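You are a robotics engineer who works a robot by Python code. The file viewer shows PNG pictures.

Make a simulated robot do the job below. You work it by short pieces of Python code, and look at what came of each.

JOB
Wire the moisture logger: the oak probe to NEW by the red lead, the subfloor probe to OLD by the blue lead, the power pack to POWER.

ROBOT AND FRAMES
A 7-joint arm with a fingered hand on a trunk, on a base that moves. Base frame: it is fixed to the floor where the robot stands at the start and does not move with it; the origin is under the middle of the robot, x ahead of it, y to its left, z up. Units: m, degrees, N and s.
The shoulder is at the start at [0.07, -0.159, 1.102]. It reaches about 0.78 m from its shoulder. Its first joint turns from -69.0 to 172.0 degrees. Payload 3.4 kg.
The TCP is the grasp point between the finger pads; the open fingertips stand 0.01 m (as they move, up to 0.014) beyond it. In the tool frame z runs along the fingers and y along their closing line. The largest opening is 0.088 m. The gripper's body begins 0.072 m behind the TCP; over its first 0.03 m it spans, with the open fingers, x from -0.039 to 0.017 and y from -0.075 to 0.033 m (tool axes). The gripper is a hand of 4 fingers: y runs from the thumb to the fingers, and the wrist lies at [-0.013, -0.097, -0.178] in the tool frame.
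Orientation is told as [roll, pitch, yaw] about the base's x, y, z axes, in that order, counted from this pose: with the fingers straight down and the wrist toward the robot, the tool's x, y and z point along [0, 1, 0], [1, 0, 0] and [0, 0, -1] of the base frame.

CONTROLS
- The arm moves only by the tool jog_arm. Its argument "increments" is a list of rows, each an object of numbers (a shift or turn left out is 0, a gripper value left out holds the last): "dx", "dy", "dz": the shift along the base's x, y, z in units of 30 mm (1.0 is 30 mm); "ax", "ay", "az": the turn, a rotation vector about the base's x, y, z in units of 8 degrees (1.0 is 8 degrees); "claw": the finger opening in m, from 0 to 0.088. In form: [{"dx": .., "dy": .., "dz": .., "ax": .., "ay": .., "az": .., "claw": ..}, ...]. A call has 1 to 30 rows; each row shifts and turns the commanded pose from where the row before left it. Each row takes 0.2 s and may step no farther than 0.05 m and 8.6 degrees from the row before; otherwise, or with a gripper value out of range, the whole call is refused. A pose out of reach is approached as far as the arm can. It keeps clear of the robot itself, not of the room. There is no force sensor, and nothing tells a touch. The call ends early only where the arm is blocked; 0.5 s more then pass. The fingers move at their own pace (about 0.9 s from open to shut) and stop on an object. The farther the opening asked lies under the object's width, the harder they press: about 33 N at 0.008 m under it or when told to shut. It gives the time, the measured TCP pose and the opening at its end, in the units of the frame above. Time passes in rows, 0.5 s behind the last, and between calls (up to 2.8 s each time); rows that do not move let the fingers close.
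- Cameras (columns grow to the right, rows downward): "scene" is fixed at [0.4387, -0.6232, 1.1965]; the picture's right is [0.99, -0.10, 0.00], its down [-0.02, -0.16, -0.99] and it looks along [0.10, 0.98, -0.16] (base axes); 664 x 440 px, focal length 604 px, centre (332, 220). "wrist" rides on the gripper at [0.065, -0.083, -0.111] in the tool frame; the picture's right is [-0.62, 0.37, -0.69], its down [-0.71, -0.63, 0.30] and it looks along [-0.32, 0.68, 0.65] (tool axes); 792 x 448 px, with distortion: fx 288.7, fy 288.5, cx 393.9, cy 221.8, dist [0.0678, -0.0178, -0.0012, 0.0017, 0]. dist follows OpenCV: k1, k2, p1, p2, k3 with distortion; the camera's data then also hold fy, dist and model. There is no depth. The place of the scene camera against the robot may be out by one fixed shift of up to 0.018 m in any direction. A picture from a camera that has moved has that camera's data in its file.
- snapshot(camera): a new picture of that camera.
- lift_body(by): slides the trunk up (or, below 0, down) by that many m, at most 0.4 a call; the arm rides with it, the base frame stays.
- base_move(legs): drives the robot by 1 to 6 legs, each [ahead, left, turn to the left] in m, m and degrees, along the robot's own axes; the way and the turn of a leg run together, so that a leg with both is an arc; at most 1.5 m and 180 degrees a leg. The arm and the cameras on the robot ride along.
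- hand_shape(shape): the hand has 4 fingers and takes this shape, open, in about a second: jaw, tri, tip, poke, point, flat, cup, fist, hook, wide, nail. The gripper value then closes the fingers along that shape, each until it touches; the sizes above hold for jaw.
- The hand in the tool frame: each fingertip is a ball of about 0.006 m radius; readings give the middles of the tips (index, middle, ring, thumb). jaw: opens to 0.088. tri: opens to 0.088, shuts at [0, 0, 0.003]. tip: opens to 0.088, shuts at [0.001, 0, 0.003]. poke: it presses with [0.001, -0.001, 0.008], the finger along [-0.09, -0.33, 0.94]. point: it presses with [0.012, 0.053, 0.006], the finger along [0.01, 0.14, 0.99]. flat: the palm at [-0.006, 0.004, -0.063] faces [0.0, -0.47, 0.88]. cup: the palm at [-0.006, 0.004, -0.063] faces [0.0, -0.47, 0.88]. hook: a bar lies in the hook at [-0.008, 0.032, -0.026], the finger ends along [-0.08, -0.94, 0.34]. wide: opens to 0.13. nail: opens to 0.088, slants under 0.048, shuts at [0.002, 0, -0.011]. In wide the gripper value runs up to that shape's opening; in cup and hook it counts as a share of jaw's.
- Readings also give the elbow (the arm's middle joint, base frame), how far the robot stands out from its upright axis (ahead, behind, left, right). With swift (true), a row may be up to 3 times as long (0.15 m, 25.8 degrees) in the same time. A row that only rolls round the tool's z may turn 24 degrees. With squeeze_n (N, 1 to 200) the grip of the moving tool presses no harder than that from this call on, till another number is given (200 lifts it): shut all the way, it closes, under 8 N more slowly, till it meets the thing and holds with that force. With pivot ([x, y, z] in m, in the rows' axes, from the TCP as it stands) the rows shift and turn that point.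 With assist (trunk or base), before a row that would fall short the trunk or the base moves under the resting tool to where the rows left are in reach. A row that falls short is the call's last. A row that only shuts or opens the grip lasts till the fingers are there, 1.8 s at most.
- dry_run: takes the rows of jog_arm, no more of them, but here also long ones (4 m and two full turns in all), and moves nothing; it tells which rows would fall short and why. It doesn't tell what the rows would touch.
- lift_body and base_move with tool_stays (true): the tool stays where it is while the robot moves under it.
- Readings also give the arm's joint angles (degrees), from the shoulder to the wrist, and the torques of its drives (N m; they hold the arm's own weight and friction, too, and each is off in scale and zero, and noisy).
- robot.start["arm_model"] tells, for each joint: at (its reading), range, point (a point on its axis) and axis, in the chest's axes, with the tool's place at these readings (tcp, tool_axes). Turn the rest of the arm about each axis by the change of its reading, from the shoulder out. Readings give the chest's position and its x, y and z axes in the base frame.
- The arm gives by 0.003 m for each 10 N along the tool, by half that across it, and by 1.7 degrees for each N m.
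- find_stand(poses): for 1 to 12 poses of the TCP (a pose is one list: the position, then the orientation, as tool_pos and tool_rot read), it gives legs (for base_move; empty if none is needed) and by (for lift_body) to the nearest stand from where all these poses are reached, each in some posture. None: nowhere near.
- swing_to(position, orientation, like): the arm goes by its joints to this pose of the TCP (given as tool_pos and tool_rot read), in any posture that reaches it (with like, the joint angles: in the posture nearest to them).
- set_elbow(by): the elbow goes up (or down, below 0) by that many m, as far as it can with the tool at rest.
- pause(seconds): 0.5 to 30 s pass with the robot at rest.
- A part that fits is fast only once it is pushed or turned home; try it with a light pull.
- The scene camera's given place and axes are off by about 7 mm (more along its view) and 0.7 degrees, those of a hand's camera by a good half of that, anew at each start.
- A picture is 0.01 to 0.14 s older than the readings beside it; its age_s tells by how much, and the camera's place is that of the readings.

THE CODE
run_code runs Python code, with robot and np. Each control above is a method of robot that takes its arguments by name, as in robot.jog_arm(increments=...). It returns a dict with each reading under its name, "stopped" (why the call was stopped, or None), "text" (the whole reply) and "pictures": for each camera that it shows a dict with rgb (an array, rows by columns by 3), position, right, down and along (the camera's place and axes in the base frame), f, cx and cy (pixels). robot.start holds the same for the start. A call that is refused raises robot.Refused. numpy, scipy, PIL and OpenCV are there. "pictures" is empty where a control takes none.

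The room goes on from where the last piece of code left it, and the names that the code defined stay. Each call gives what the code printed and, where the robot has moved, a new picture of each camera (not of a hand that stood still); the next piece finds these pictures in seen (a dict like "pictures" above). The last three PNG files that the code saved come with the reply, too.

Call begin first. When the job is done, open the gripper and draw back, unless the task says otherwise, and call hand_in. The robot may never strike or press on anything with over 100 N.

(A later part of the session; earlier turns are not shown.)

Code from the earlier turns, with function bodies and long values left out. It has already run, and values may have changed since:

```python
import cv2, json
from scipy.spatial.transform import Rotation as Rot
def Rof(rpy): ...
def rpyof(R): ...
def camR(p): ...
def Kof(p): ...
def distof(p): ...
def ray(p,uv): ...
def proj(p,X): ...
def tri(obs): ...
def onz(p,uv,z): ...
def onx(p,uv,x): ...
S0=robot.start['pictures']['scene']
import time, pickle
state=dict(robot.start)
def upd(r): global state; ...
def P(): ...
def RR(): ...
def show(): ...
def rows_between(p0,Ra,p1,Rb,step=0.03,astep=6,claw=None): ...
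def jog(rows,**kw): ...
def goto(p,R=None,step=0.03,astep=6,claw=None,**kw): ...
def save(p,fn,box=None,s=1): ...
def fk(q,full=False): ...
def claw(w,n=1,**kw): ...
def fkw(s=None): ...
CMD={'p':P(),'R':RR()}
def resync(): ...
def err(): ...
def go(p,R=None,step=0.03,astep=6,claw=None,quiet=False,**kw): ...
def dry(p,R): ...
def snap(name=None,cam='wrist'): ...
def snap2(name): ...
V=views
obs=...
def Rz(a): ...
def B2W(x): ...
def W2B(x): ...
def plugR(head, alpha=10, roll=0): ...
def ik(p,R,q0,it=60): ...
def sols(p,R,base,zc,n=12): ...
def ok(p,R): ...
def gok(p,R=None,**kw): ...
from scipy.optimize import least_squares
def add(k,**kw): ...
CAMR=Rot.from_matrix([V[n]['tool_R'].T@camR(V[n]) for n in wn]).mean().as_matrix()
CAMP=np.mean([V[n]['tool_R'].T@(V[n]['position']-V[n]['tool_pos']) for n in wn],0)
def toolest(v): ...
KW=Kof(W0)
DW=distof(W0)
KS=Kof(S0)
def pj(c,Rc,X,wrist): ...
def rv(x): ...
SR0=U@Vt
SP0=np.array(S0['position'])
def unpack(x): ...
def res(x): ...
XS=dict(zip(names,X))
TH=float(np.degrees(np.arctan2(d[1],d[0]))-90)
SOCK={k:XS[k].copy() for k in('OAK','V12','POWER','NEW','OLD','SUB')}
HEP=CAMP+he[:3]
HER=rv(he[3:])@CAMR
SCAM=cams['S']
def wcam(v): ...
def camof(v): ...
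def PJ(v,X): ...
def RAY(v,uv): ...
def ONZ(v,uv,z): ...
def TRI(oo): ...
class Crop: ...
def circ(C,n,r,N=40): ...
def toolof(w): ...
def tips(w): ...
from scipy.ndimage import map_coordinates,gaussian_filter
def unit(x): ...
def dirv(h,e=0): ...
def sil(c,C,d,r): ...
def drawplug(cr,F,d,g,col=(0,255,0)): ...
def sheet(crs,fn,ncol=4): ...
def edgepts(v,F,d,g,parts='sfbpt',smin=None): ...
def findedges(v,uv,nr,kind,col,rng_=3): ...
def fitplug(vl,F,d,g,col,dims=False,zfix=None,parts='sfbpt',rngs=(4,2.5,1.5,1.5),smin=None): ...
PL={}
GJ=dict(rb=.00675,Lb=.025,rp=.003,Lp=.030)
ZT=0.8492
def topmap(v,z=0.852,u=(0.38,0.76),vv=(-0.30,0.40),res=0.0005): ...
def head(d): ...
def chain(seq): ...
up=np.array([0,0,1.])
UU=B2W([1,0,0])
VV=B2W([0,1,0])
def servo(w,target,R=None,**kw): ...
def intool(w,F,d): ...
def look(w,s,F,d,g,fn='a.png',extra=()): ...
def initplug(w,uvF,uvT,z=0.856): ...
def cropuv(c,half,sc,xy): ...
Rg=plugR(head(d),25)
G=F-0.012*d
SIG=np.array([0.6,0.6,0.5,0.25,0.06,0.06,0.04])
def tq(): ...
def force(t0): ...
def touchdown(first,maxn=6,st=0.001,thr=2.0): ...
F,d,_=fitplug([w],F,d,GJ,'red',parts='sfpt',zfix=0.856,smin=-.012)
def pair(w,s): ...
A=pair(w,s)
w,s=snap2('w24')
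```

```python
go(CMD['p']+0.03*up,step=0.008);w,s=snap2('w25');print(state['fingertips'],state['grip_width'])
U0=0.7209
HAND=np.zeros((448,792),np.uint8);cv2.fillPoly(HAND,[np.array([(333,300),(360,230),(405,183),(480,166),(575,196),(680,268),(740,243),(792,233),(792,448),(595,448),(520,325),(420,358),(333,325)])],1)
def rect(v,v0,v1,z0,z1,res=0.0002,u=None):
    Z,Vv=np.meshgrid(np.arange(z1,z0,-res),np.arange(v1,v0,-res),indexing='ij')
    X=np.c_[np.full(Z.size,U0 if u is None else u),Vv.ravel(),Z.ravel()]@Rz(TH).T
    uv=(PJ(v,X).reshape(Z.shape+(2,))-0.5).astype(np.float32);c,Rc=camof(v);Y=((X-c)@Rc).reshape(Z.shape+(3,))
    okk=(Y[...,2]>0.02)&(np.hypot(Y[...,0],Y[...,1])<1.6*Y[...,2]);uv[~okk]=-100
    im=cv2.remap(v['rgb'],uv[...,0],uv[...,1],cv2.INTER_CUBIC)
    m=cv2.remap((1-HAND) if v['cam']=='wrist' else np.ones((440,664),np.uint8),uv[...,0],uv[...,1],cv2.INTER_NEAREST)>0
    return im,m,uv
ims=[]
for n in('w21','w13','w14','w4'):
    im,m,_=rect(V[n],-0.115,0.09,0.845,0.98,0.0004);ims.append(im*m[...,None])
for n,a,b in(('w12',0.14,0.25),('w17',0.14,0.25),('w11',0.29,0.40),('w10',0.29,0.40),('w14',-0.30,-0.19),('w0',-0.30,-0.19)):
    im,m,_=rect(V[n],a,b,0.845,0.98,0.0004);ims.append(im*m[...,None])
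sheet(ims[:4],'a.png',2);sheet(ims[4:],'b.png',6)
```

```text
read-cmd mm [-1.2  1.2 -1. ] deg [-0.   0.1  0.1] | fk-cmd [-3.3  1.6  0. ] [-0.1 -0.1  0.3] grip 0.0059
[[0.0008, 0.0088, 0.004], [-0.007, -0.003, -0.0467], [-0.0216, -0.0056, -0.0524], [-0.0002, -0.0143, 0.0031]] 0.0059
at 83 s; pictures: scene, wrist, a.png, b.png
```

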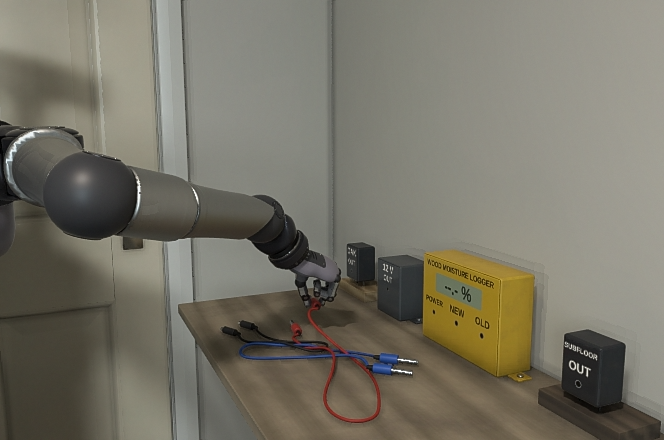

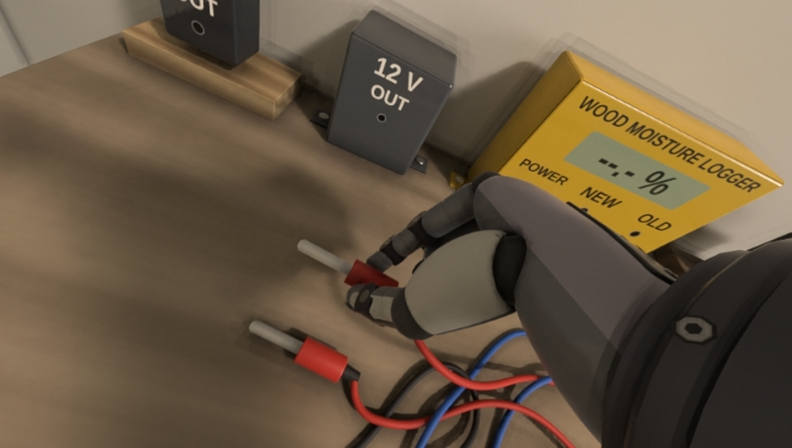

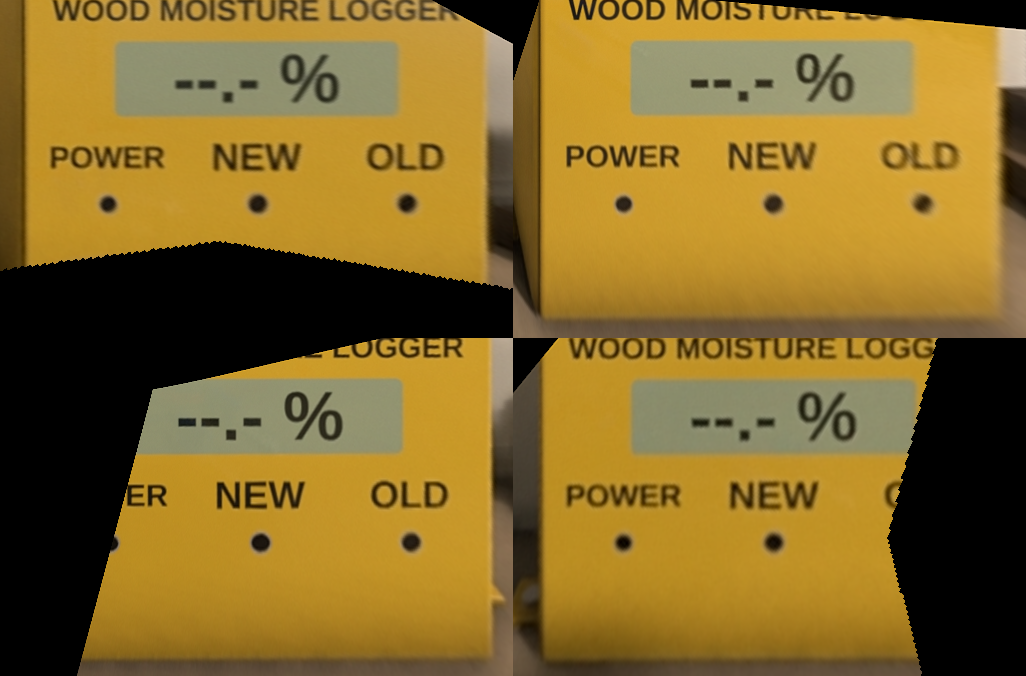

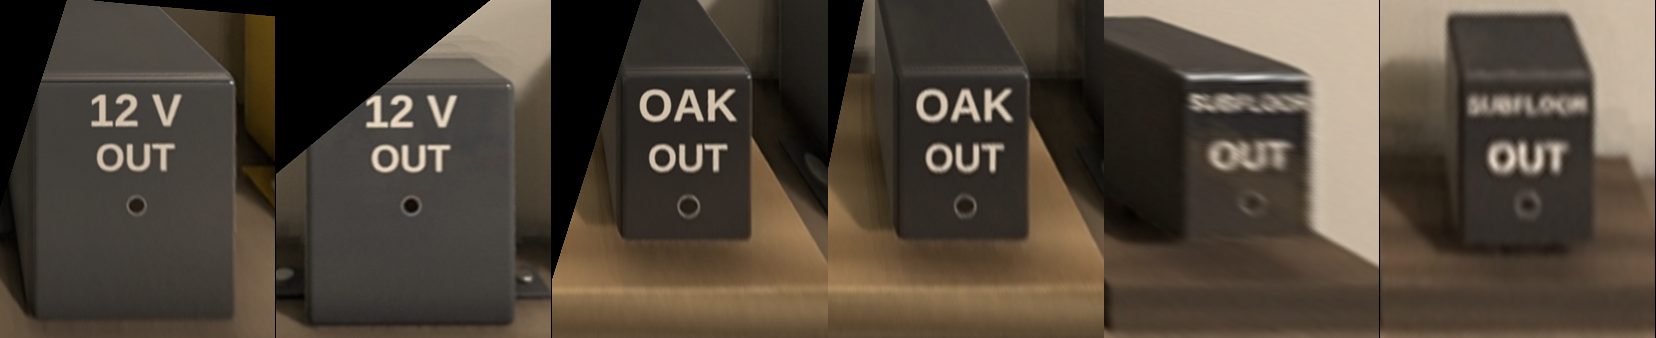

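```python
def gray(im): return im.astype(np.float32)@np.array([.45,.45,.1],np.float32)
ANC={}
def mkanc(name,ref,v_,z_,hv,hz,sym=False):
    m=0.004;im,_,_=rect(V[ref],v_-hv-m,v_+hv+m+1e-9,z_-hz-m,z_+hz+m+1e-9);T=gray(im)
    cy,cx=(hz+m)/.0002,(hv+m)/.0002
    if sym:
        yy,xx=np.mgrid[:T.shape[0],:T.shape[1]];r=np.hypot(yy-cy,xx-cx);ri=np.round(r).astype(int)
        prof=np.bincount(ri.ravel(),T.ravel())/np.maximum(np.bincount(ri.ravel()),1);prof[36:]=prof[32:38].mean();T=np.interp(r,np.arange(len(prof)),prof).astype(np.float32)
    ANC[name]=dict(T=T,cx=cx,cy=cy,hv=hv,hz=hz,X=B2W([U0,v_,z_]),sym=sym)
for k,ref in(('POWER','w13'),('NEW','w14'),('OLD','w14'),('V12','w12'),('OAK','w11')):
    b=W2B(SOCK[k]);mkanc(k,ref,b[1],b[2],.008,.008,True)
ANC['OLD']['T']=ANC['NEW']['T'];ANC['SUB']=dict(ANC['OAK'],X=SOCK['SUB'].copy())
for a in [('tPO','w13',.058,.917,.013,.007),('tER','w13',.034,.917,.013,.007),('tNEW','w14',-.014,.917,.02,.008),('tOLD','w14',-.074,.917,.018,.008),('tpc','w14',-.035,.948,.014,.012),('tdash','w14',.008,.945,.014,.007),('tWOOD','w13',.053,.976,.016,.006),('tGGER','w14',-.08,.976,.016,.006),
          ('t12','w12',.196,.936,.02,.008),('t12o','w12',.196,.917,.018,.008),('tOAK','w11',.3456,.938,.02,.008),('tOAKo','w11',.3456,.917,.018,.008)]: mkanc(*a)
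ANC['tSUBo']=dict(ANC['tOAKo'],X=ANC['tOAKo']['X']+SOCK['SUB']-SOCK['OAK'])
def raymap(wrist,H,W,ss=3):
    yy,xx=np.mgrid[:H*ss,:W*ss];pts=np.c_[(xx.ravel()+.5)/ss,(yy.ravel()+.5)/ss].astype(np.float64)
    n=cv2.undistortPointsIter(pts[:,None],KW if wrist else KS,DW if wrist else np.zeros(5),None,None,(3,12,1e-7))[:,0]
    return np.c_[n,np.ones(len(n))].reshape(H*ss,W*ss,3).astype(np.float32)
RM={'wrist':raymap(True,448,792),'scene':raymap(False,440,664)}
def match(v,name,sr=4,thr=0.8):
    a=ANC[name];X=a['X'];c,Rc=camof(v);Hh,Ww=v['rgb'].shape[:2]
    cor=np.array([X+i*a['hv']*VV+j*a['hz']*up for i in(-1,1) for j in(-1,1)]);Y=(cor-c)@Rc
    if (Y[:,2]<.03).any() or (np.hypot(Y[:,0],Y[:,1])>1.6*Y[:,2]).any(): return None
    dv=unit(X-c)
    if dv@UU<0.12: return None
    q=PJ(v,cor);x0,y0=np.floor(q.min(0)).astype(int)-2;x1,y1=np.ceil(q.max(0)).astype(int)+2
    if x0<1 or y0<1 or x1>Ww-1 or y1>Hh-1: return None
    if v['cam']=='wrist' and HAND[y0:y1,x0:x1].mean()>.3: return None
    D=RM[v['cam']][3*y0:3*y1,3*x0:3*x1]@Rc.T;t=((X-c)@UU)/(D@UU);Q=c+D*t[...,None]-X;pv_,pz=Q@VV,Q[...,2]
    M=cv2.remap(a['T'],(a['cx']-pv_/.0002).astype(np.float32),(a['cy']-pz/.0002).astype(np.float32),cv2.INTER_LINEAR,borderMode=cv2.BORDER_REPLICATE)
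    M=gaussian_filter(M,2.2)[1::3,1::3];mk=((np.abs(pv_)<a['hv'])&(np.abs(pz)<a['hz']))[1::3,1::3]
    if mk.sum()<14: return None
    if 'G' not in v: v['G']=gaussian_filter(gray(v['rgb']),0.6)
    yy,xx=np.nonzero(mk);m=M[mk]-M[mk].mean();m/=np.linalg.norm(m)+1e-9;yy=yy+y0;xx=xx+x0
    def ncc(dx,dy,order=1):
        i=map_coordinates(v['G'],[yy+dy,xx+dx],order=order,mode='nearest',prefilter=False);i=i-i.mean();return float(i@m/(np.linalg.norm(i)+1e-9))
    best=max((ncc(dx,dy),dx,dy) for dx in range(-sr,sr+1) for dy in range(-sr,sr+1));dx,dy=best[1:]
    for h in(.5,.25,.12,.06,.03):
        best=max((ncc(dx+i*h,dy+j*h,3),dx+i*h,dy+j*h) for i in(-1,0,1) for j in(-1,0,1));dx,dy=best[1:]
    if best[0]<thr: return None
    return PJ(v,X)[0]+[dx,dy],best[0]
def matches(v,sr=4): 
    o={k:match(v,k,sr) for k in ANC};return {k:m for k,m in o.items() if m is not None}
S0['cam']='scene';t0=time.time()
wn=[n for n in V if V[n]['cam']=='wrist'];MT={n:matches(V[n]) for n in wn};MT['S']=matches(S0,2);print(time.time()-t0)
for n in MT: print(n,{k:(np.round(m[0]-PJ(V.get(n,S0),ANC[k]['X'])[0],1).tolist(),round(m[1],2)) for k,m in MT[n].items()} if n in('S','w11','w13','w21','w25') else len(MT[n]))
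```

```text
4.611868143081665
w0 3
w1 13
w2 5
w3 5
w4 7
w5 2
w6 11
w7 10
w8 13
w9 5
w10 16
w11 {'POWER': ([0.1, 0.0], 0.98), 'NEW': ([0.0, -0.1], 0.98), 'OLD': ([-0.2, 0.0], 0.99), 'V12': ([0.3, 0.2], 0.95), 'OAK': ([0.5, 0.5], 0.97), 'tPO': ([-0.1, 0.1], 0.98), 'tER': ([-0.6, 0.3], 0.99), 'tNEW': ([-0.2, -0.2], 0.97), 'tOLD': ([-0.1, -0.2], 0.9), 'tdash': ([0.3, -0.8], 0.84), 't12': ([-0.1, -0.2], 0.98), 't12o': ([-0.1, -0.2], 0.97), 'tOAK': ([0.0, 0.0], 1.0), 'tOAKo': ([0.0, 0.0], 1.0)}
w12 11
w13 {'POWER': ([0.6, -0.3], 1.0), 'NEW': ([0.1, -0.0], 1.0), 'OLD': ([-0.1, 0.0], 1.0), 'tPO': ([0.0, 0.0], 1.0), 'tER': ([0.0, 0.0], 1.0), 'tNEW': ([-0.5, -0.3], 0.99), 'tOLD': ([-0.6, 0.0], 0.98), 'tpc': ([-0.6, -0.1], 0.99), 'tdash': ([-0.4, -0.3], 1.0), 'tSUBo': ([-0.7, -0.4], 0.94)}
w14 8
w15 3
w16 6
w17 7
w18 7
w180 8
w181 8
w19 8
w20 6
w21 {'POWER': ([-0.8, -0.2], 1.0), 'NEW': ([-0.8, -0.4], 1.0), 'OLD': ([-1.0, -0.7], 1.0), 'V12': ([-1.5, -0.4], 0.99), 'tPO': ([-1.5, -0.1], 0.99), 'tER': ([-1.5, -0.0], 0.99), 'tNEW': ([-1.3, -0.6], 0.98), 'tOLD': ([-1.7, -0.7], 0.98), 'tpc': ([-1.8, -0.6], 0.99), 'tdash': ([-1.5, -0.5], 0.99), 'tWOOD': ([-1.9, -0.3], 0.99), 't12': ([-1.6, -0.5], 1.0), 't12o': ([-1.4, -0.4], 0.99)}
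w22 12
w23 12
w24 12
w25 {'V12': ([-1.4, 0.7], 0.99), 'OAK': ([-2.6, 0.3], 0.98), 'tPO': ([-1.1, 0.9], 0.98), 'tER': ([-0.9, 0.9], 0.98), 'tNEW': ([-0.7, 0.4], 0.98), 'tOLD': ([-0.8, 0.5], 0.98), 'tpc': ([-0.9, 0.5], 0.99), 'tdash': ([-0.8, 0.5], 0.99), 'tWOOD': ([-1.2, 0.7], 0.99), 'tGGER': ([-1.1, 0.6], 0.87), 't12': ([-1.4, 0.5], 0.99), 't12o': ([-1.3, 0.5], 0.99)}
S {'POWER': ([-0.0, -0.0], 1.0), 'NEW': ([-0.0, 0.1], 1.0), 'OLD': ([-0.2, 0.1], 1.0), 'V12': ([-0.1, -0.4], 0.9), 'SUB': ([-0.2, -0.0], 0.98), 'tPO': ([0.1, 0.3], 0.99), 'tER': ([0.4, 0.4], 0.94), 'tNEW': ([0.2, 0.2], 0.98), 'tOLD': ([0.1, 0.4], 0.97), 'tpc': ([0.2, 0.4], 0.99), 'tdash': ([0.2, 0.2], 0.98), 'tWOOD': ([0.1, 0.4], 0.87), 't12': ([0.1, -0.3], 0.88), 't12o': ([0.1, -0.3], 0.9), 'tOAK': ([0.1, -0.4], 0.91), 'tOAKo': ([-0.2, -0.4], 0.91), 'tSUBo': ([0.2, 0.3], 0.99)}
at 83 s; pictures: none, as the robot has not moved
```

```python
from scipy.sparse import lil_matrix
def runBA(vs,extra_keys=('screw','B2tip','B1tip','R1tip','R2tip','benchFL','oakblkR')):
    O={}
    for n in vs+['S']:
        for k,m in MT[n].items(): O.setdefault(k,{})[n]=(m[0],0.15+2.0*(1-m[1]))
    Xi={k:ANC[k]['X'] for k in O}
    for k in extra_keys: O[k]={n:(np.array(uv),0.8) for n,uv in obs[k].items()};Xi[k]=XS[k]
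    nm=list(O);X0=np.array([Xi[k] for k in nm]);TE={n:toolest(V[n]) for n in vs};nv=len(vs)
    byv={n:[(i,)+O[k][n] for i,k in enumerate(nm) if n in O[k]] for n in vs+['S']}
    byv={n:(np.array([t[0] for t in l]),np.array([t[1] for t in l]),np.array([t[2] for t in l])) for n,l in byv.items() if l}
    def un(x):
        x=x*1e-3;he=x[:6];sc=x[6:12];pv=x[12:12+6*nv].reshape(-1,6);X=X0+x[12+6*nv:].reshape(-1,3)
        cams={'S':(SP0+sc[:3],rv(sc[3:])@SR0)};Rh=rv(he[3:])@CAMR;RV=Rot.from_rotvec(pv[:,3:]).as_matrix()
        for i,n in enumerate(vs):
            p,R=TE[n];R=RV[i]@R;cams[n]=(p+pv[i,:3]+R@(CAMP+he[:3]),R@Rh)
        return he,sc,pv,X,cams
    def rs(x):
        he,sc,pv,X,cams=un(x);r=[he[:3]/.004,he[3:]/.008,sc[:3]/.015,sc[3:]/.012,(pv[:,:3]/.0007).ravel(),(pv[:,3:]/.0015).ravel(),(X-X0).ravel()/.005]
        for n,(ii,uv,s) in byv.items():
            a=((pj(*cams[n],X[ii],n!='S')-uv)/s[:,None]).ravel();r.append(np.sign(a)*np.sqrt(2*(np.sqrt(1+a*a)-1)+1e-12))
        return np.concatenate(r)
    so=least_squares(rs,np.zeros(12+6*nv+3*len(nm)),max_nfev=25)
    he,sc,pv,X,cams=un(so.x);cov=np.linalg.inv(so.jac.T@so.jac)
    print('he',he[:3]*1e3,np.degrees(he[3:]),'+-',np.sqrt(np.diag(cov))[:3]);print('sc',sc[:3]*1e3,np.degrees(sc[3:]));print('pose corr rms mm',pv[:,:3].std(0)*1e3,'deg',np.degrees(pv[:,3:].std(0)))
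    for i,k in enumerate(nm):
        e=np.array([pj(*cams[n],X[i],n!='S')[0]-uv for n,(uv,s) in O[k].items()]);print(k,W2B(X[i]),len(e),'rms',np.sqrt((e**2).mean()).round(2))
    return he,dict(zip(nm,X)),cams
vs=[n for n in wn if len(MT[n])>=2]
he,XA,cams=runBA(vs)
```

```text
he [-1.7466  1.4372 -2.1778] [-0.3464 -0.0203  0.1998] +- [0.3767 0.3477 0.7257]
sc [-13.8318  -6.0415  -3.4765] [0.3192 0.2085 0.5588]
pose corr rms mm [0.3484 0.2373 0.3276] deg [0.0214 0.0147 0.0288]
OLD [ 0.7208 -0.074   0.8994] 17 rms 0.04
SUB [ 0.7211 -0.249   0.8995] 3 rms 0.08
tSUBo [ 0.7215 -0.2492  0.9179] 4 rms 0.06
POWER [0.7206 0.046  0.8994] 14 rms 0.03
NEW [ 0.7207 -0.014   0.8994] 15 rms 0.04
V12 [0.7204 0.196  0.8994] 23 rms 0.08
tPO [0.721  0.0579 0.9173] 20 rms 0.05
tER [0.721  0.0337 0.9172] 20 rms 0.06
tNEW [ 0.7211 -0.0141  0.9176] 19 rms 0.03
tOLD [ 0.7212 -0.0741  0.9174] 16 rms 0.08
tpc [ 0.7212 -0.0352  0.9484] 20 rms 0.1
tdash [0.7211 0.0079 0.9456] 23 rms 0.13
tWOOD [0.7209 0.0529 0.9765] 18 rms 0.03
t12 [0.7208 0.1962 0.9368] 13 rms 0.03
t12o [0.7208 0.1962 0.9178] 22 rms 0.03
tOAK [0.7206 0.3457 0.9388] 5 rms 0.05
tOAKo [0.7206 0.3457 0.918 ] 6 rms 0.09
OAK [0.7202 0.3459 0.8994] 4 rms 0.04
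tGGER [ 0.7214 -0.0805  0.9762] 2 rms 0.03
screw [ 0.7511 -0.1213  0.8531] 3 rms 0.28
B2tip [ 0.6481 -0.0275  0.8548] 5 rms 0.57
B1tip [ 0.6212 -0.0579  0.8561] 5 rms 0.55
R1tip [0.5434 0.2187 0.8553] 3 rms 0.28
R2tip [0.5813 0.2133 0.856 ] 3 rms 0.32
benchFL [0.3868 0.4296 0.847 ] 2 rms 0.06
oakblkR [0.7233 0.2812 0.8591] 3 rms 0.99
at 83 s; pictures: none, as the robot has not moved
```

```python
def adopt(he,XA,cams):
    global HEP,HER,SCAM
    HEP=CAMP+he[:3];HER=rv(he[3:])@CAMR;SCAM=cams['S']
    for n in V:
        V[n].pop('fit',None)
        if n in cams: V[n]['fit']=cams[n]
    for k in ANC:
        if k in XA: ANC[k]['X']=XA[k]
    for k in SOCK: SOCK[k]=XA[k].copy()
adopt(he,XA,cams)
def locate(w,verbose=True,sr=4):
    w.pop('fit',None);c0,Rc0=wcam(w);p0,Rt0=toolest(w)
    for it in range(2):
        m=matches(w,sr if it==0 else 1)
        if not m: print('locate: no features');return
        X=np.array([ANC[k]['X'] for k in m]);uv=np.array([t[0] for t in m.values()]);sg=np.array([.1+2*(1-t[1]) for t in m.values()])
        def cam(x): R=rv(x[3:]*1e-3)@Rt0;return p0+x[:3]*1e-3+R@HEP,R@HER
        def rs(x):
            a=((pj(*cam(x),X,True)-uv)/sg[:,None]).ravel();return np.r_[x[:3]/.6,x[3:]/.9,np.sign(a)*np.sqrt(2*(np.sqrt(1+a*a)-1)+1e-12)]
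        so=least_squares(rs,np.zeros(6));w['fit']=cam(so.x)
    if verbose: print('locate n=%d shift'%len(m),W2B(so.x[:3]).round(1),'rms px',np.sqrt(((pj(*w['fit'],X,True)-uv)**2).mean()).round(2),'sd',np.sqrt(np.diag(Rz(-TH)@np.linalg.inv(so.jac.T@so.jac)[:3,:3]@Rz(TH))).round(2))
cnt=[100]
def shot(loc=True):
    cnt[0]+=1;w,s=snap2('w%d'%cnt[0])
    if loc: locate(w)
    return w,s
def outtool(w,f,dd): p,R=toolof(w);return p+R@f,R@dd
GJ=dict(rb=.00675,Lb=.0245,rp=.0031,Lp=.030)
w=V['w23'];F,d=initplug(w,(350,267),(299,244));F,d,_=fitplug([w],F,d,GJ,'red',parts='sfpt',zfix=0.856,smin=-.005);IH=intool(w,F,d)
for t in tips(w)[[0,3]]:
    e=t-F;sa=e@d;e=e-sa*d;print('along',round(sa*1e3,1),'dist',round(np.linalg.norm(e)*1e3,1),'up',round(e[2]*1e3,1))
w=V['w25'];s=V['Sw25'];F,d=outtool(w,*IH);look(w,s,F,d,GJ)
F,d,_=fitplug([w],F,d,GJ,'red',parts='sfpt',smin=-.005);intool(w,F,d)
```

```text
plug F [0.5691 0.1809 0.856 ] head(bench) 80.4 elev -0.1 dims  med res 0.23
in tool: F [ 9.6 -2.8 10.5] yaw -2.2 alpha 25.2
along -10.7 dist 11.5 up 1.8
along -10.4 dist 12.4 up 3.2
plug F [0.5694 0.1797 0.8992] head(bench) 80.3 elev -1.8 dims  med res 0.08
in tool: F [ 9.2 -3.1  9.6] yaw -2.1 alpha 26.8
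at 83 s; pictures: a.png, raw.png
```

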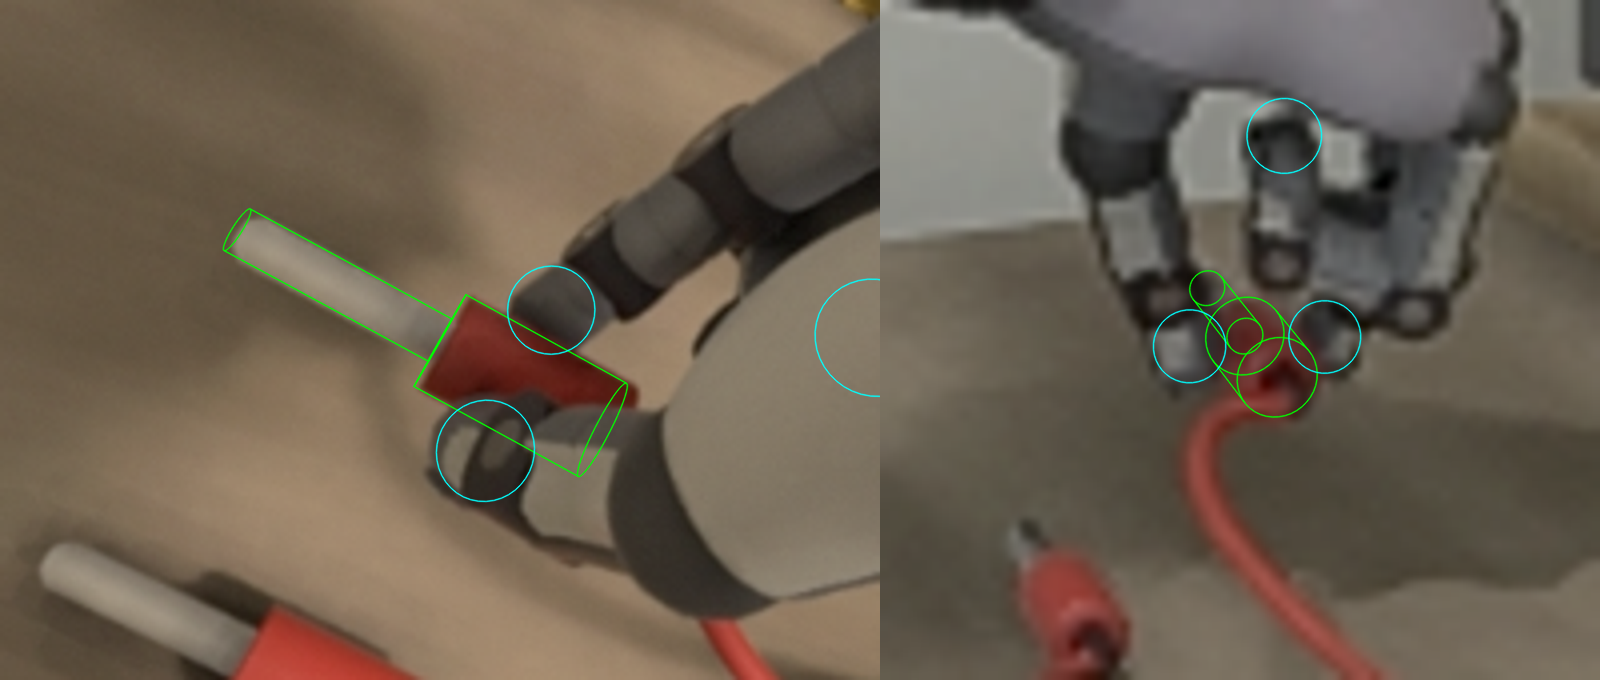

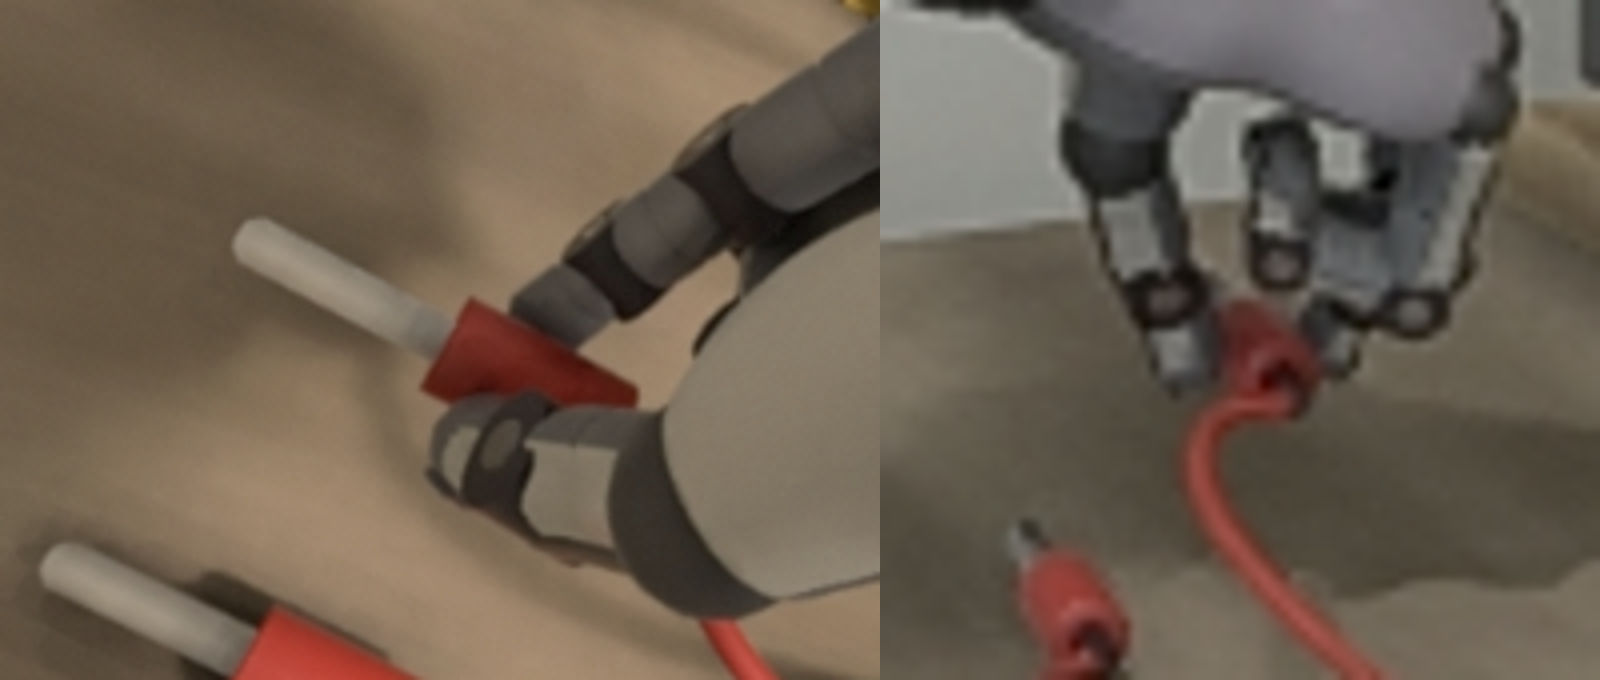

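```python
GJ=dict(rb=.00675,Lb=.0255,rp=.0031,Lp=.0295)
IH=intool(w,F,d)
def toolR_for(IH,roll=0):
    # tool orientation that lays the held plug's axis along UU, with tool y kept level
    dd=unit(IH[1]);y=np.array([0,1.,0]);y=unit(y-dd*(y@dd));A=np.array([dd,y,np.cross(dd,y)]).T
    yw=rv(UU*np.radians(roll))@(-VV);Bm=np.array([UU,yw,np.cross(UU,yw)]).T
    return Bm@A.T
Ri=toolR_for(IH);print(rpyof(Ri))
def tcp_for(sock,gap,IH,R,g): return SOCK[sock]-UU*(gap+g['Lp'])-R@IH[0]
p1=B2W([0.63,0.20,0.91]);p2=tcp_for('NEW',0.04,IH,Ri,GJ);print(W2B(p2))
chain([(p1,Ri),(p2,Ri),(tcp_for('NEW',-0.03,IH,Ri,GJ),Ri)])
gok(p1,Ri,step=.012,astep=4);show();w,s=shot();F,d=outtool(w,*IH);look(w,s,F,d,GJ)
```

```text
in tool: F [ 9.2 -3.1  9.6] yaw -2.1 alpha 26.8
[ 26.8004   0.     -73.4589]
[ 0.6386 -0.0167  0.9038]
[6, 9, 10] every row is in reach

  read-cmd mm [-0.1  3.3  0.8] deg [ 0.1  0.2 -0. ] | fk-cmd [-0.4  3.5  0.6] [ 0.1  0.1 -0.1] grip 0.0046
t 87.9 pos [0.5332, 0.3938, 0.9108] rot [26.6, 0.2, -73.5] grip 0.0046 q [116.2, 94.4, 51.7, 108.0, 49.8, 107.5, -12.6] base [-0.0689, 0.2395, 72.1] chest [-0.0671, 0.237, 1.1377] elbow [0.371, 0.1741, 1.1226]
locate n=11 shift [-0.1  0.1  0.3] rms px 0.04 sd [0.11 0.11 0.17]
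at 88 s; pictures: scene, wrist, a.png, raw.png
```

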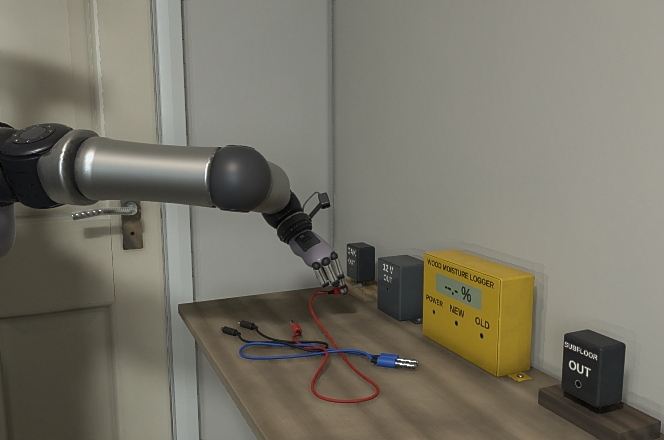

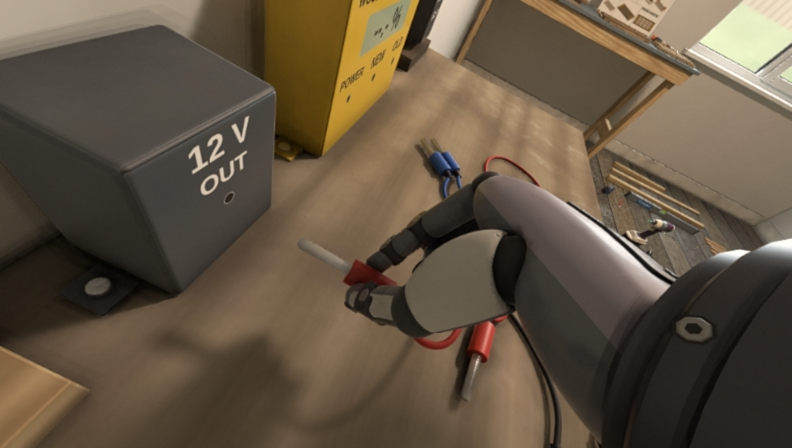

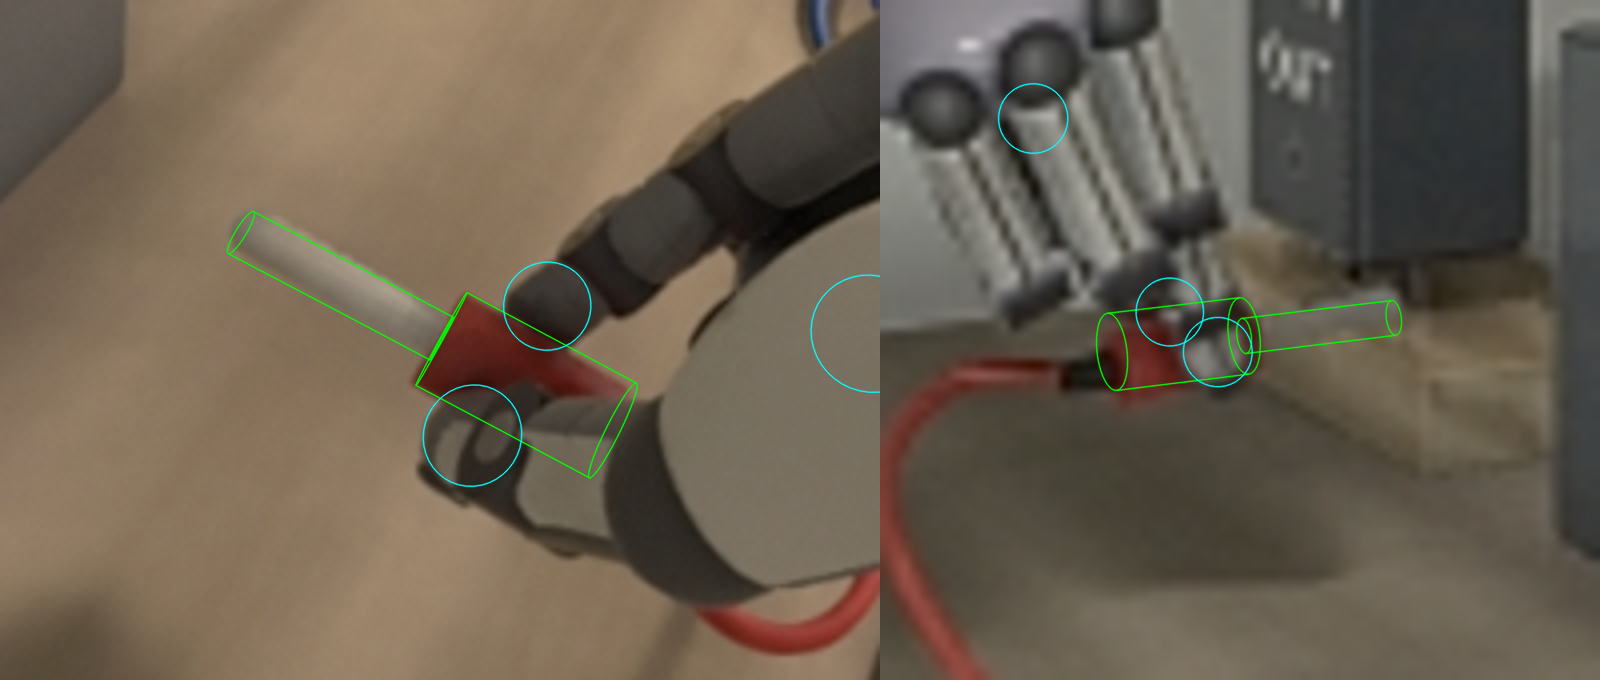

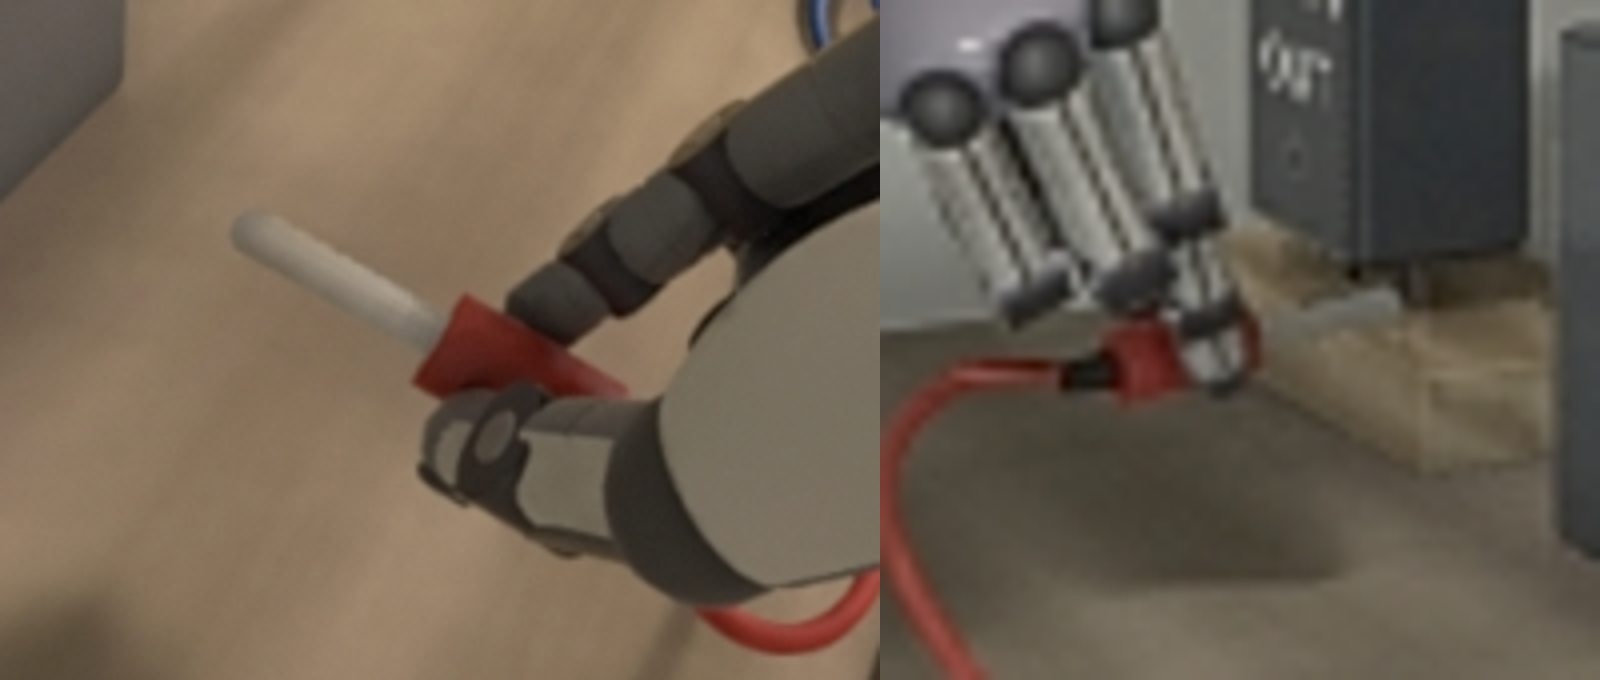

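```python
print(state['fingertips'])
F,d,_=fitplug([w,s],F,d,GJ,'red',parts='sfpt',smin=-.005,rngs=(2.5,2,1.5));IH=intool(w,F,d)
gok(p2,Ri,step=.012,astep=4);show();w,s=shot();print(state['fingertips'])
F,d=outtool(w,*IH);F,d,_=fitplug([w,s],F,d,GJ,'red',parts='sfpt',smin=-.005,rngs=(2.5,2,1.5));IH=intool(w,F,d);look(w,s,F,d,GJ,extra=[SOCK['NEW']])
```

```text
[[0.0008, 0.0088, 0.004], [-0.007, -0.003, -0.0467], [-0.0216, -0.0056, -0.0524], [0.0017, -0.0141, 0.003]]
plug F [0.6431 0.2055 0.9065] head(bench) 0.8 elev 5.0 dims  med res 0.22
in tool: F [ 9.5 -3.2  9.7] yaw -3.0 alpha 21.6
  read-cmd mm [0.8 1.9 2.9] deg [ 0.2 -0.  -0.1] | fk-cmd [-2.   2.3  3.1] [ 0.1 -0.1 -0.1] grip 0.0046
t 92.7 pos [0.6113, 0.1898, 0.9067] rot [26.9, 0.2, -73.6] grip 0.0046 q [111.8, 128.2, 67.4, 103.3, 31.4, 90.5, -46.7] base [-0.0689, 0.2395, 72.1] chest [-0.069, 0.2369, 1.143] elbow [0.2834, 0.0489, 1.0763]
locate n=10 shift [ 0.6 -0.7  0.4] rms px 0.06 sd [0.04 0.04 0.07]
[[0.0008, 0.0088, 0.004], [-0.007, -0.003, -0.0467], [-0.0216, -0.0056, -0.0524], [0.0017, -0.0141, 0.003]]
plug F [ 0.6519 -0.0142  0.901 ] head(bench) 0.7 elev 9.3 dims  med res 0.31
in tool: F [ 8.7 -2.  11.1] yaw -2.9 alpha 17.5
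at 93 s; pictures: scene, wrist, a.png, raw.png
```

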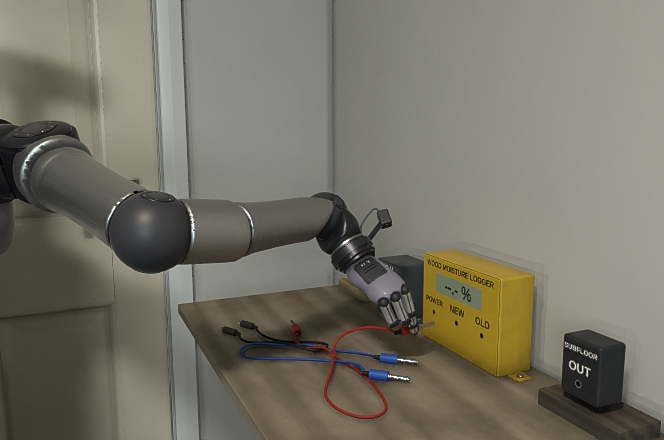

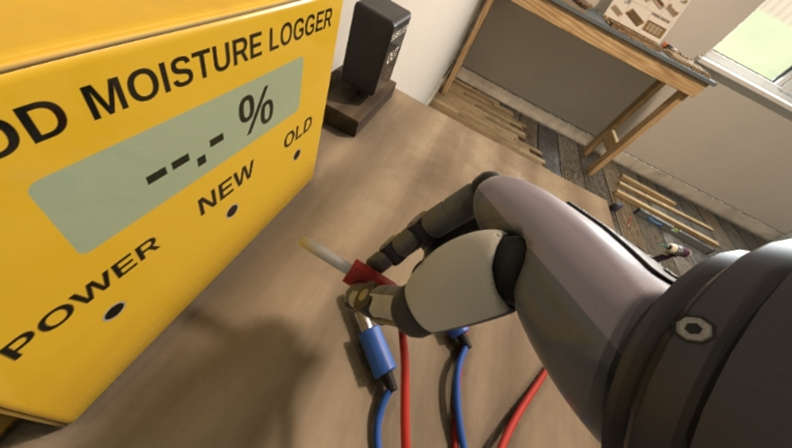

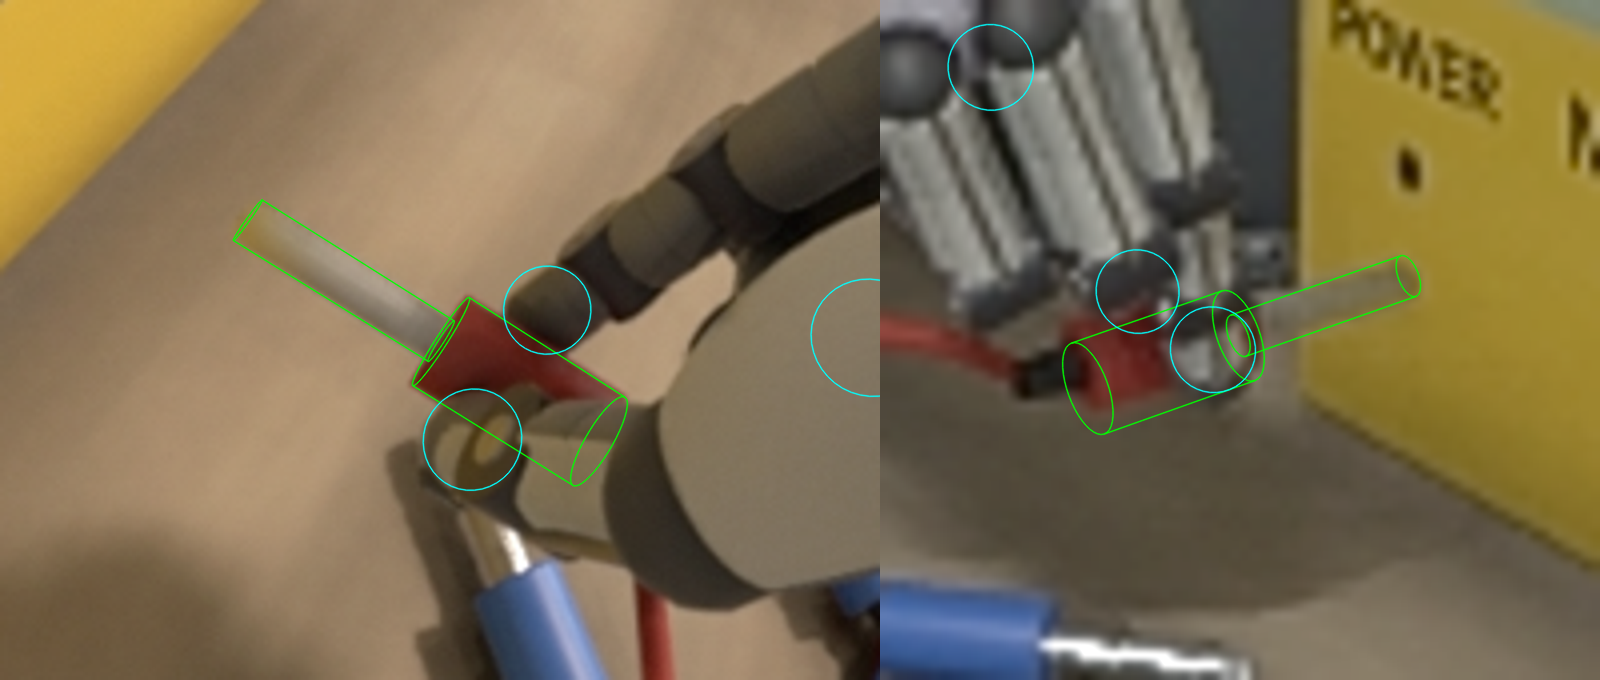

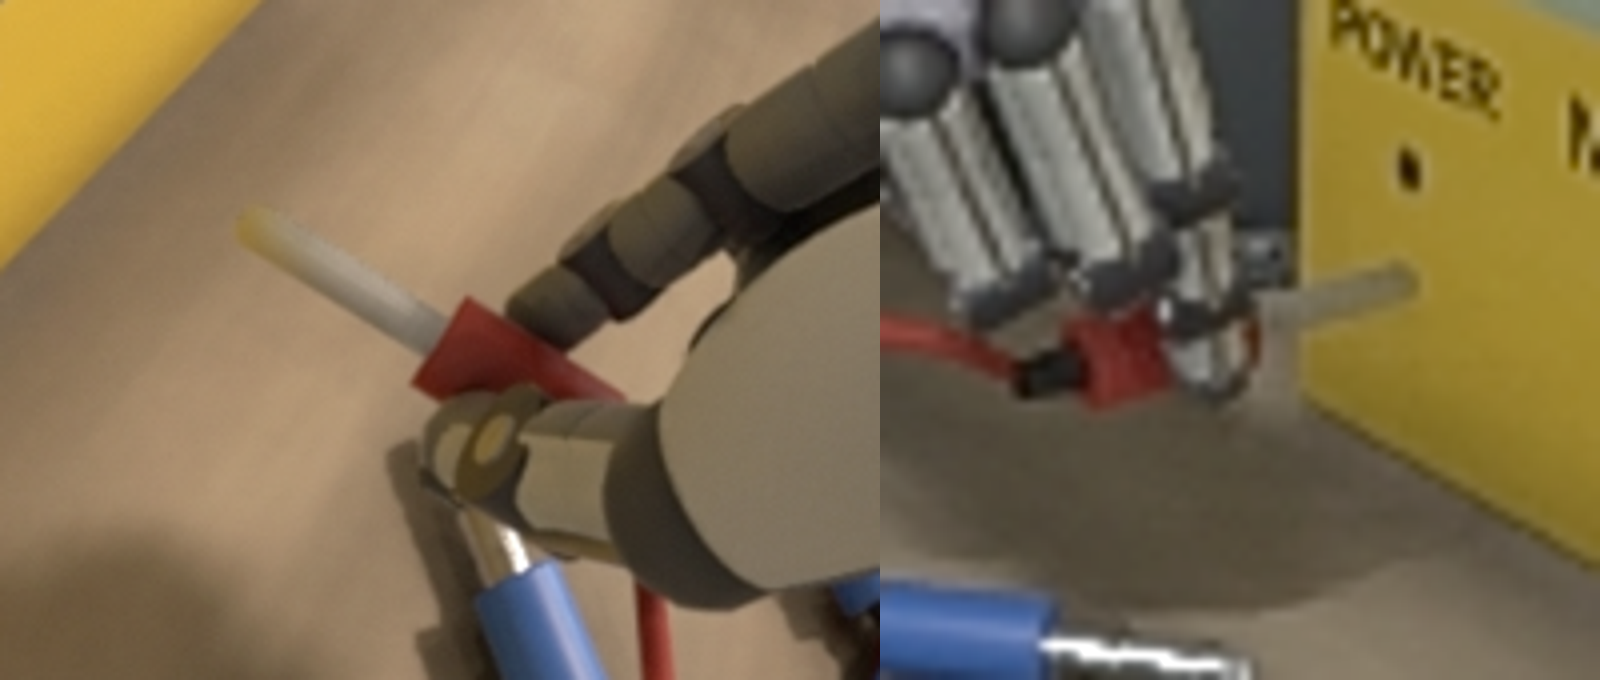

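```python
def centerpts(s,F,d,g,col,pin=None,body=None,boot=None):
    im=s['rgb'].astype(float);out=[];c=camof(s)[0];pxm=604/np.linalg.norm(F-c)
    pin=np.linspace(.4,.88,6)*g['Lp'] if pin is None else pin
    body=[-g['Lb']+.004,-g['Lb']+.006] if body is None else body
    boot=[-g['Lb']-.006,-g['Lb']-.008] if boot is None else boot
    for kind,ss,r in(('p',pin,g['rp']),('b',body,g['rb']),('k',boot,.003)):
        for a in ss:
            p=PJ(s,F+a*d)[0];tg=unit(PJ(s,F+(a+.001)*d)[0]-p);n=np.array([-tg[1],tg[0]]);hw=r*pxm
            t=np.arange(-hw-6,hw+6.01,.1);q=p+t[:,None,None]*n+np.array([-.5,0,.5])[None,:,None]*tg-.5
            pr=np.stack([map_coordinates(im[...,k],[q[...,1],q[...,0]],order=1).mean(1) for k in range(3)],1)
            if kind=='b' and col=='red': pr=(pr[:,0]-1.25*pr[:,1])[:,None]
            if kind=='b' and col=='blue': pr=(pr[:,2]-.75*pr[:,0])[:,None]
            gr=gaussian_filter(pr,(5,0),order=(1,0))*10;k=int(round(hw*10));best=(-1e9,0)
            for i in range(len(t)//2-25,len(t)//2+26):
                a1,a2=gr[i-k],-gr[i+k]
                if kind=='p': sc=np.sqrt(max(a1@a2,0))
                elif kind=='k' or col=='black': sc=np.sqrt(max(-a1.mean(),0)*max(-a2.mean(),0))
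                else: sc=np.sqrt(max(a1[0],0)*max(a2[0],0))
                best=max(best,(sc,i))
            if best[0]>3 and abs(best[1]-len(t)//2)<25: out.append((a,p+n*t[best[1]],min(1,best[0]/10),kind))
    return out
def fit2(w,s,F,d,g,col,cp=None,parts='sfpt',smin=-.005,prior=(3,5),**kw):
    x0=np.r_[F*1e3,head(d),np.degrees(np.arcsin(d[2]))];x=np.zeros(5)
    def un(x): x=x+x0;return x[:3]/1e3,dirv(x[3],x[4])
    for rg in(3,2,1.5):
        uv,nr,kind=edgepts(w,*un(x),g,parts,smin);q,wt=findedges(w,uv,nr,kind,col,rg)
        C=cp if cp is not None else centerpts(s,*un(x),g,col,**kw)
        def rs(x):
            F,d=un(x);a=((edgepts(w,F,d,g,parts,smin)[0]-q)*nr).sum(1)*wt/.4
            p=PJ(s,[F-.03*d,F+.03*d]);tg=unit(p[1]-p[0]);b=np.array([((c[1]-p[0])@[-tg[1],tg[0]])*c[2]/.3 for c in C])
            a=np.r_[a,b];return np.r_[x[:3]/prior[0],x[3:]/prior[1],np.sign(a)*np.sqrt(2*(np.sqrt(1+a*a)-1)+1e-12)]
        so=least_squares(rs,x,bounds=(-30,30));x=so.x
    F,d=un(x);print('fit F',W2B(F),'head',round(head(d)-TH,1),'elev',round(np.degrees(np.arcsin(d[2])),1),'scene res',[(c[3],round(float(r),1)) for c,r in zip(C,so.fun[len(so.fun)-len(C):])])
    return F,d,C
def look2(w,s,F,d,g,C=(),sock=None):
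    a=Crop(w,PJ(w,F+.012*d)[0],(100,60),4,1.2);b=Crop(s,PJ(s,F+.0*d)[0],(40,24),10,1.3);raw=np.hstack([a.im,b.im])
    for c in(a,b):
        drawplug(c,F,d,g)
        if sock: c.line(circ(SOCK[sock],UU,.0035),(0,255,255),True)
    for c in C: cv2.circle(b.im,tuple(int(z) for z in np.round(b.T(c[1])[0])),3,(255,0,255),-1)
    save(np.vstack([np.hstack([a.im,b.im]),raw]),'a.png')
def offs(F,d,g,sock):
    T=F+g['Lp']*d;e=W2B(T-SOCK[sock])*1e3;print('tip-socket mm (u,v,z)',e.round(2));return e
F,d,C=fit2(w,s,F,dirv(head(d),5),GJ,'red');IH=intool(w,F,d);offs(F,d,GJ,'NEW');look2(w,s,F,d,GJ,C,'NEW')
```

```text
fit F [ 0.6522 -0.0135  0.9022] head -1.3 elev 6.0 scene res [('p', -2.5), ('p', -0.3), ('p', 0.3), ('p', 0.0), ('p', 0.3), ('p', 0.0), ('b', 0.5), ('b', 1.3), ('k', -0.4), ('k', -0.4)]
in tool: F [ 9.5 -2.7 10.1] yaw -0.9 alpha 20.9
tip-socket mm (u,v,z) [-39.21  -0.1    5.96]
at 93 s; pictures: a.png
```

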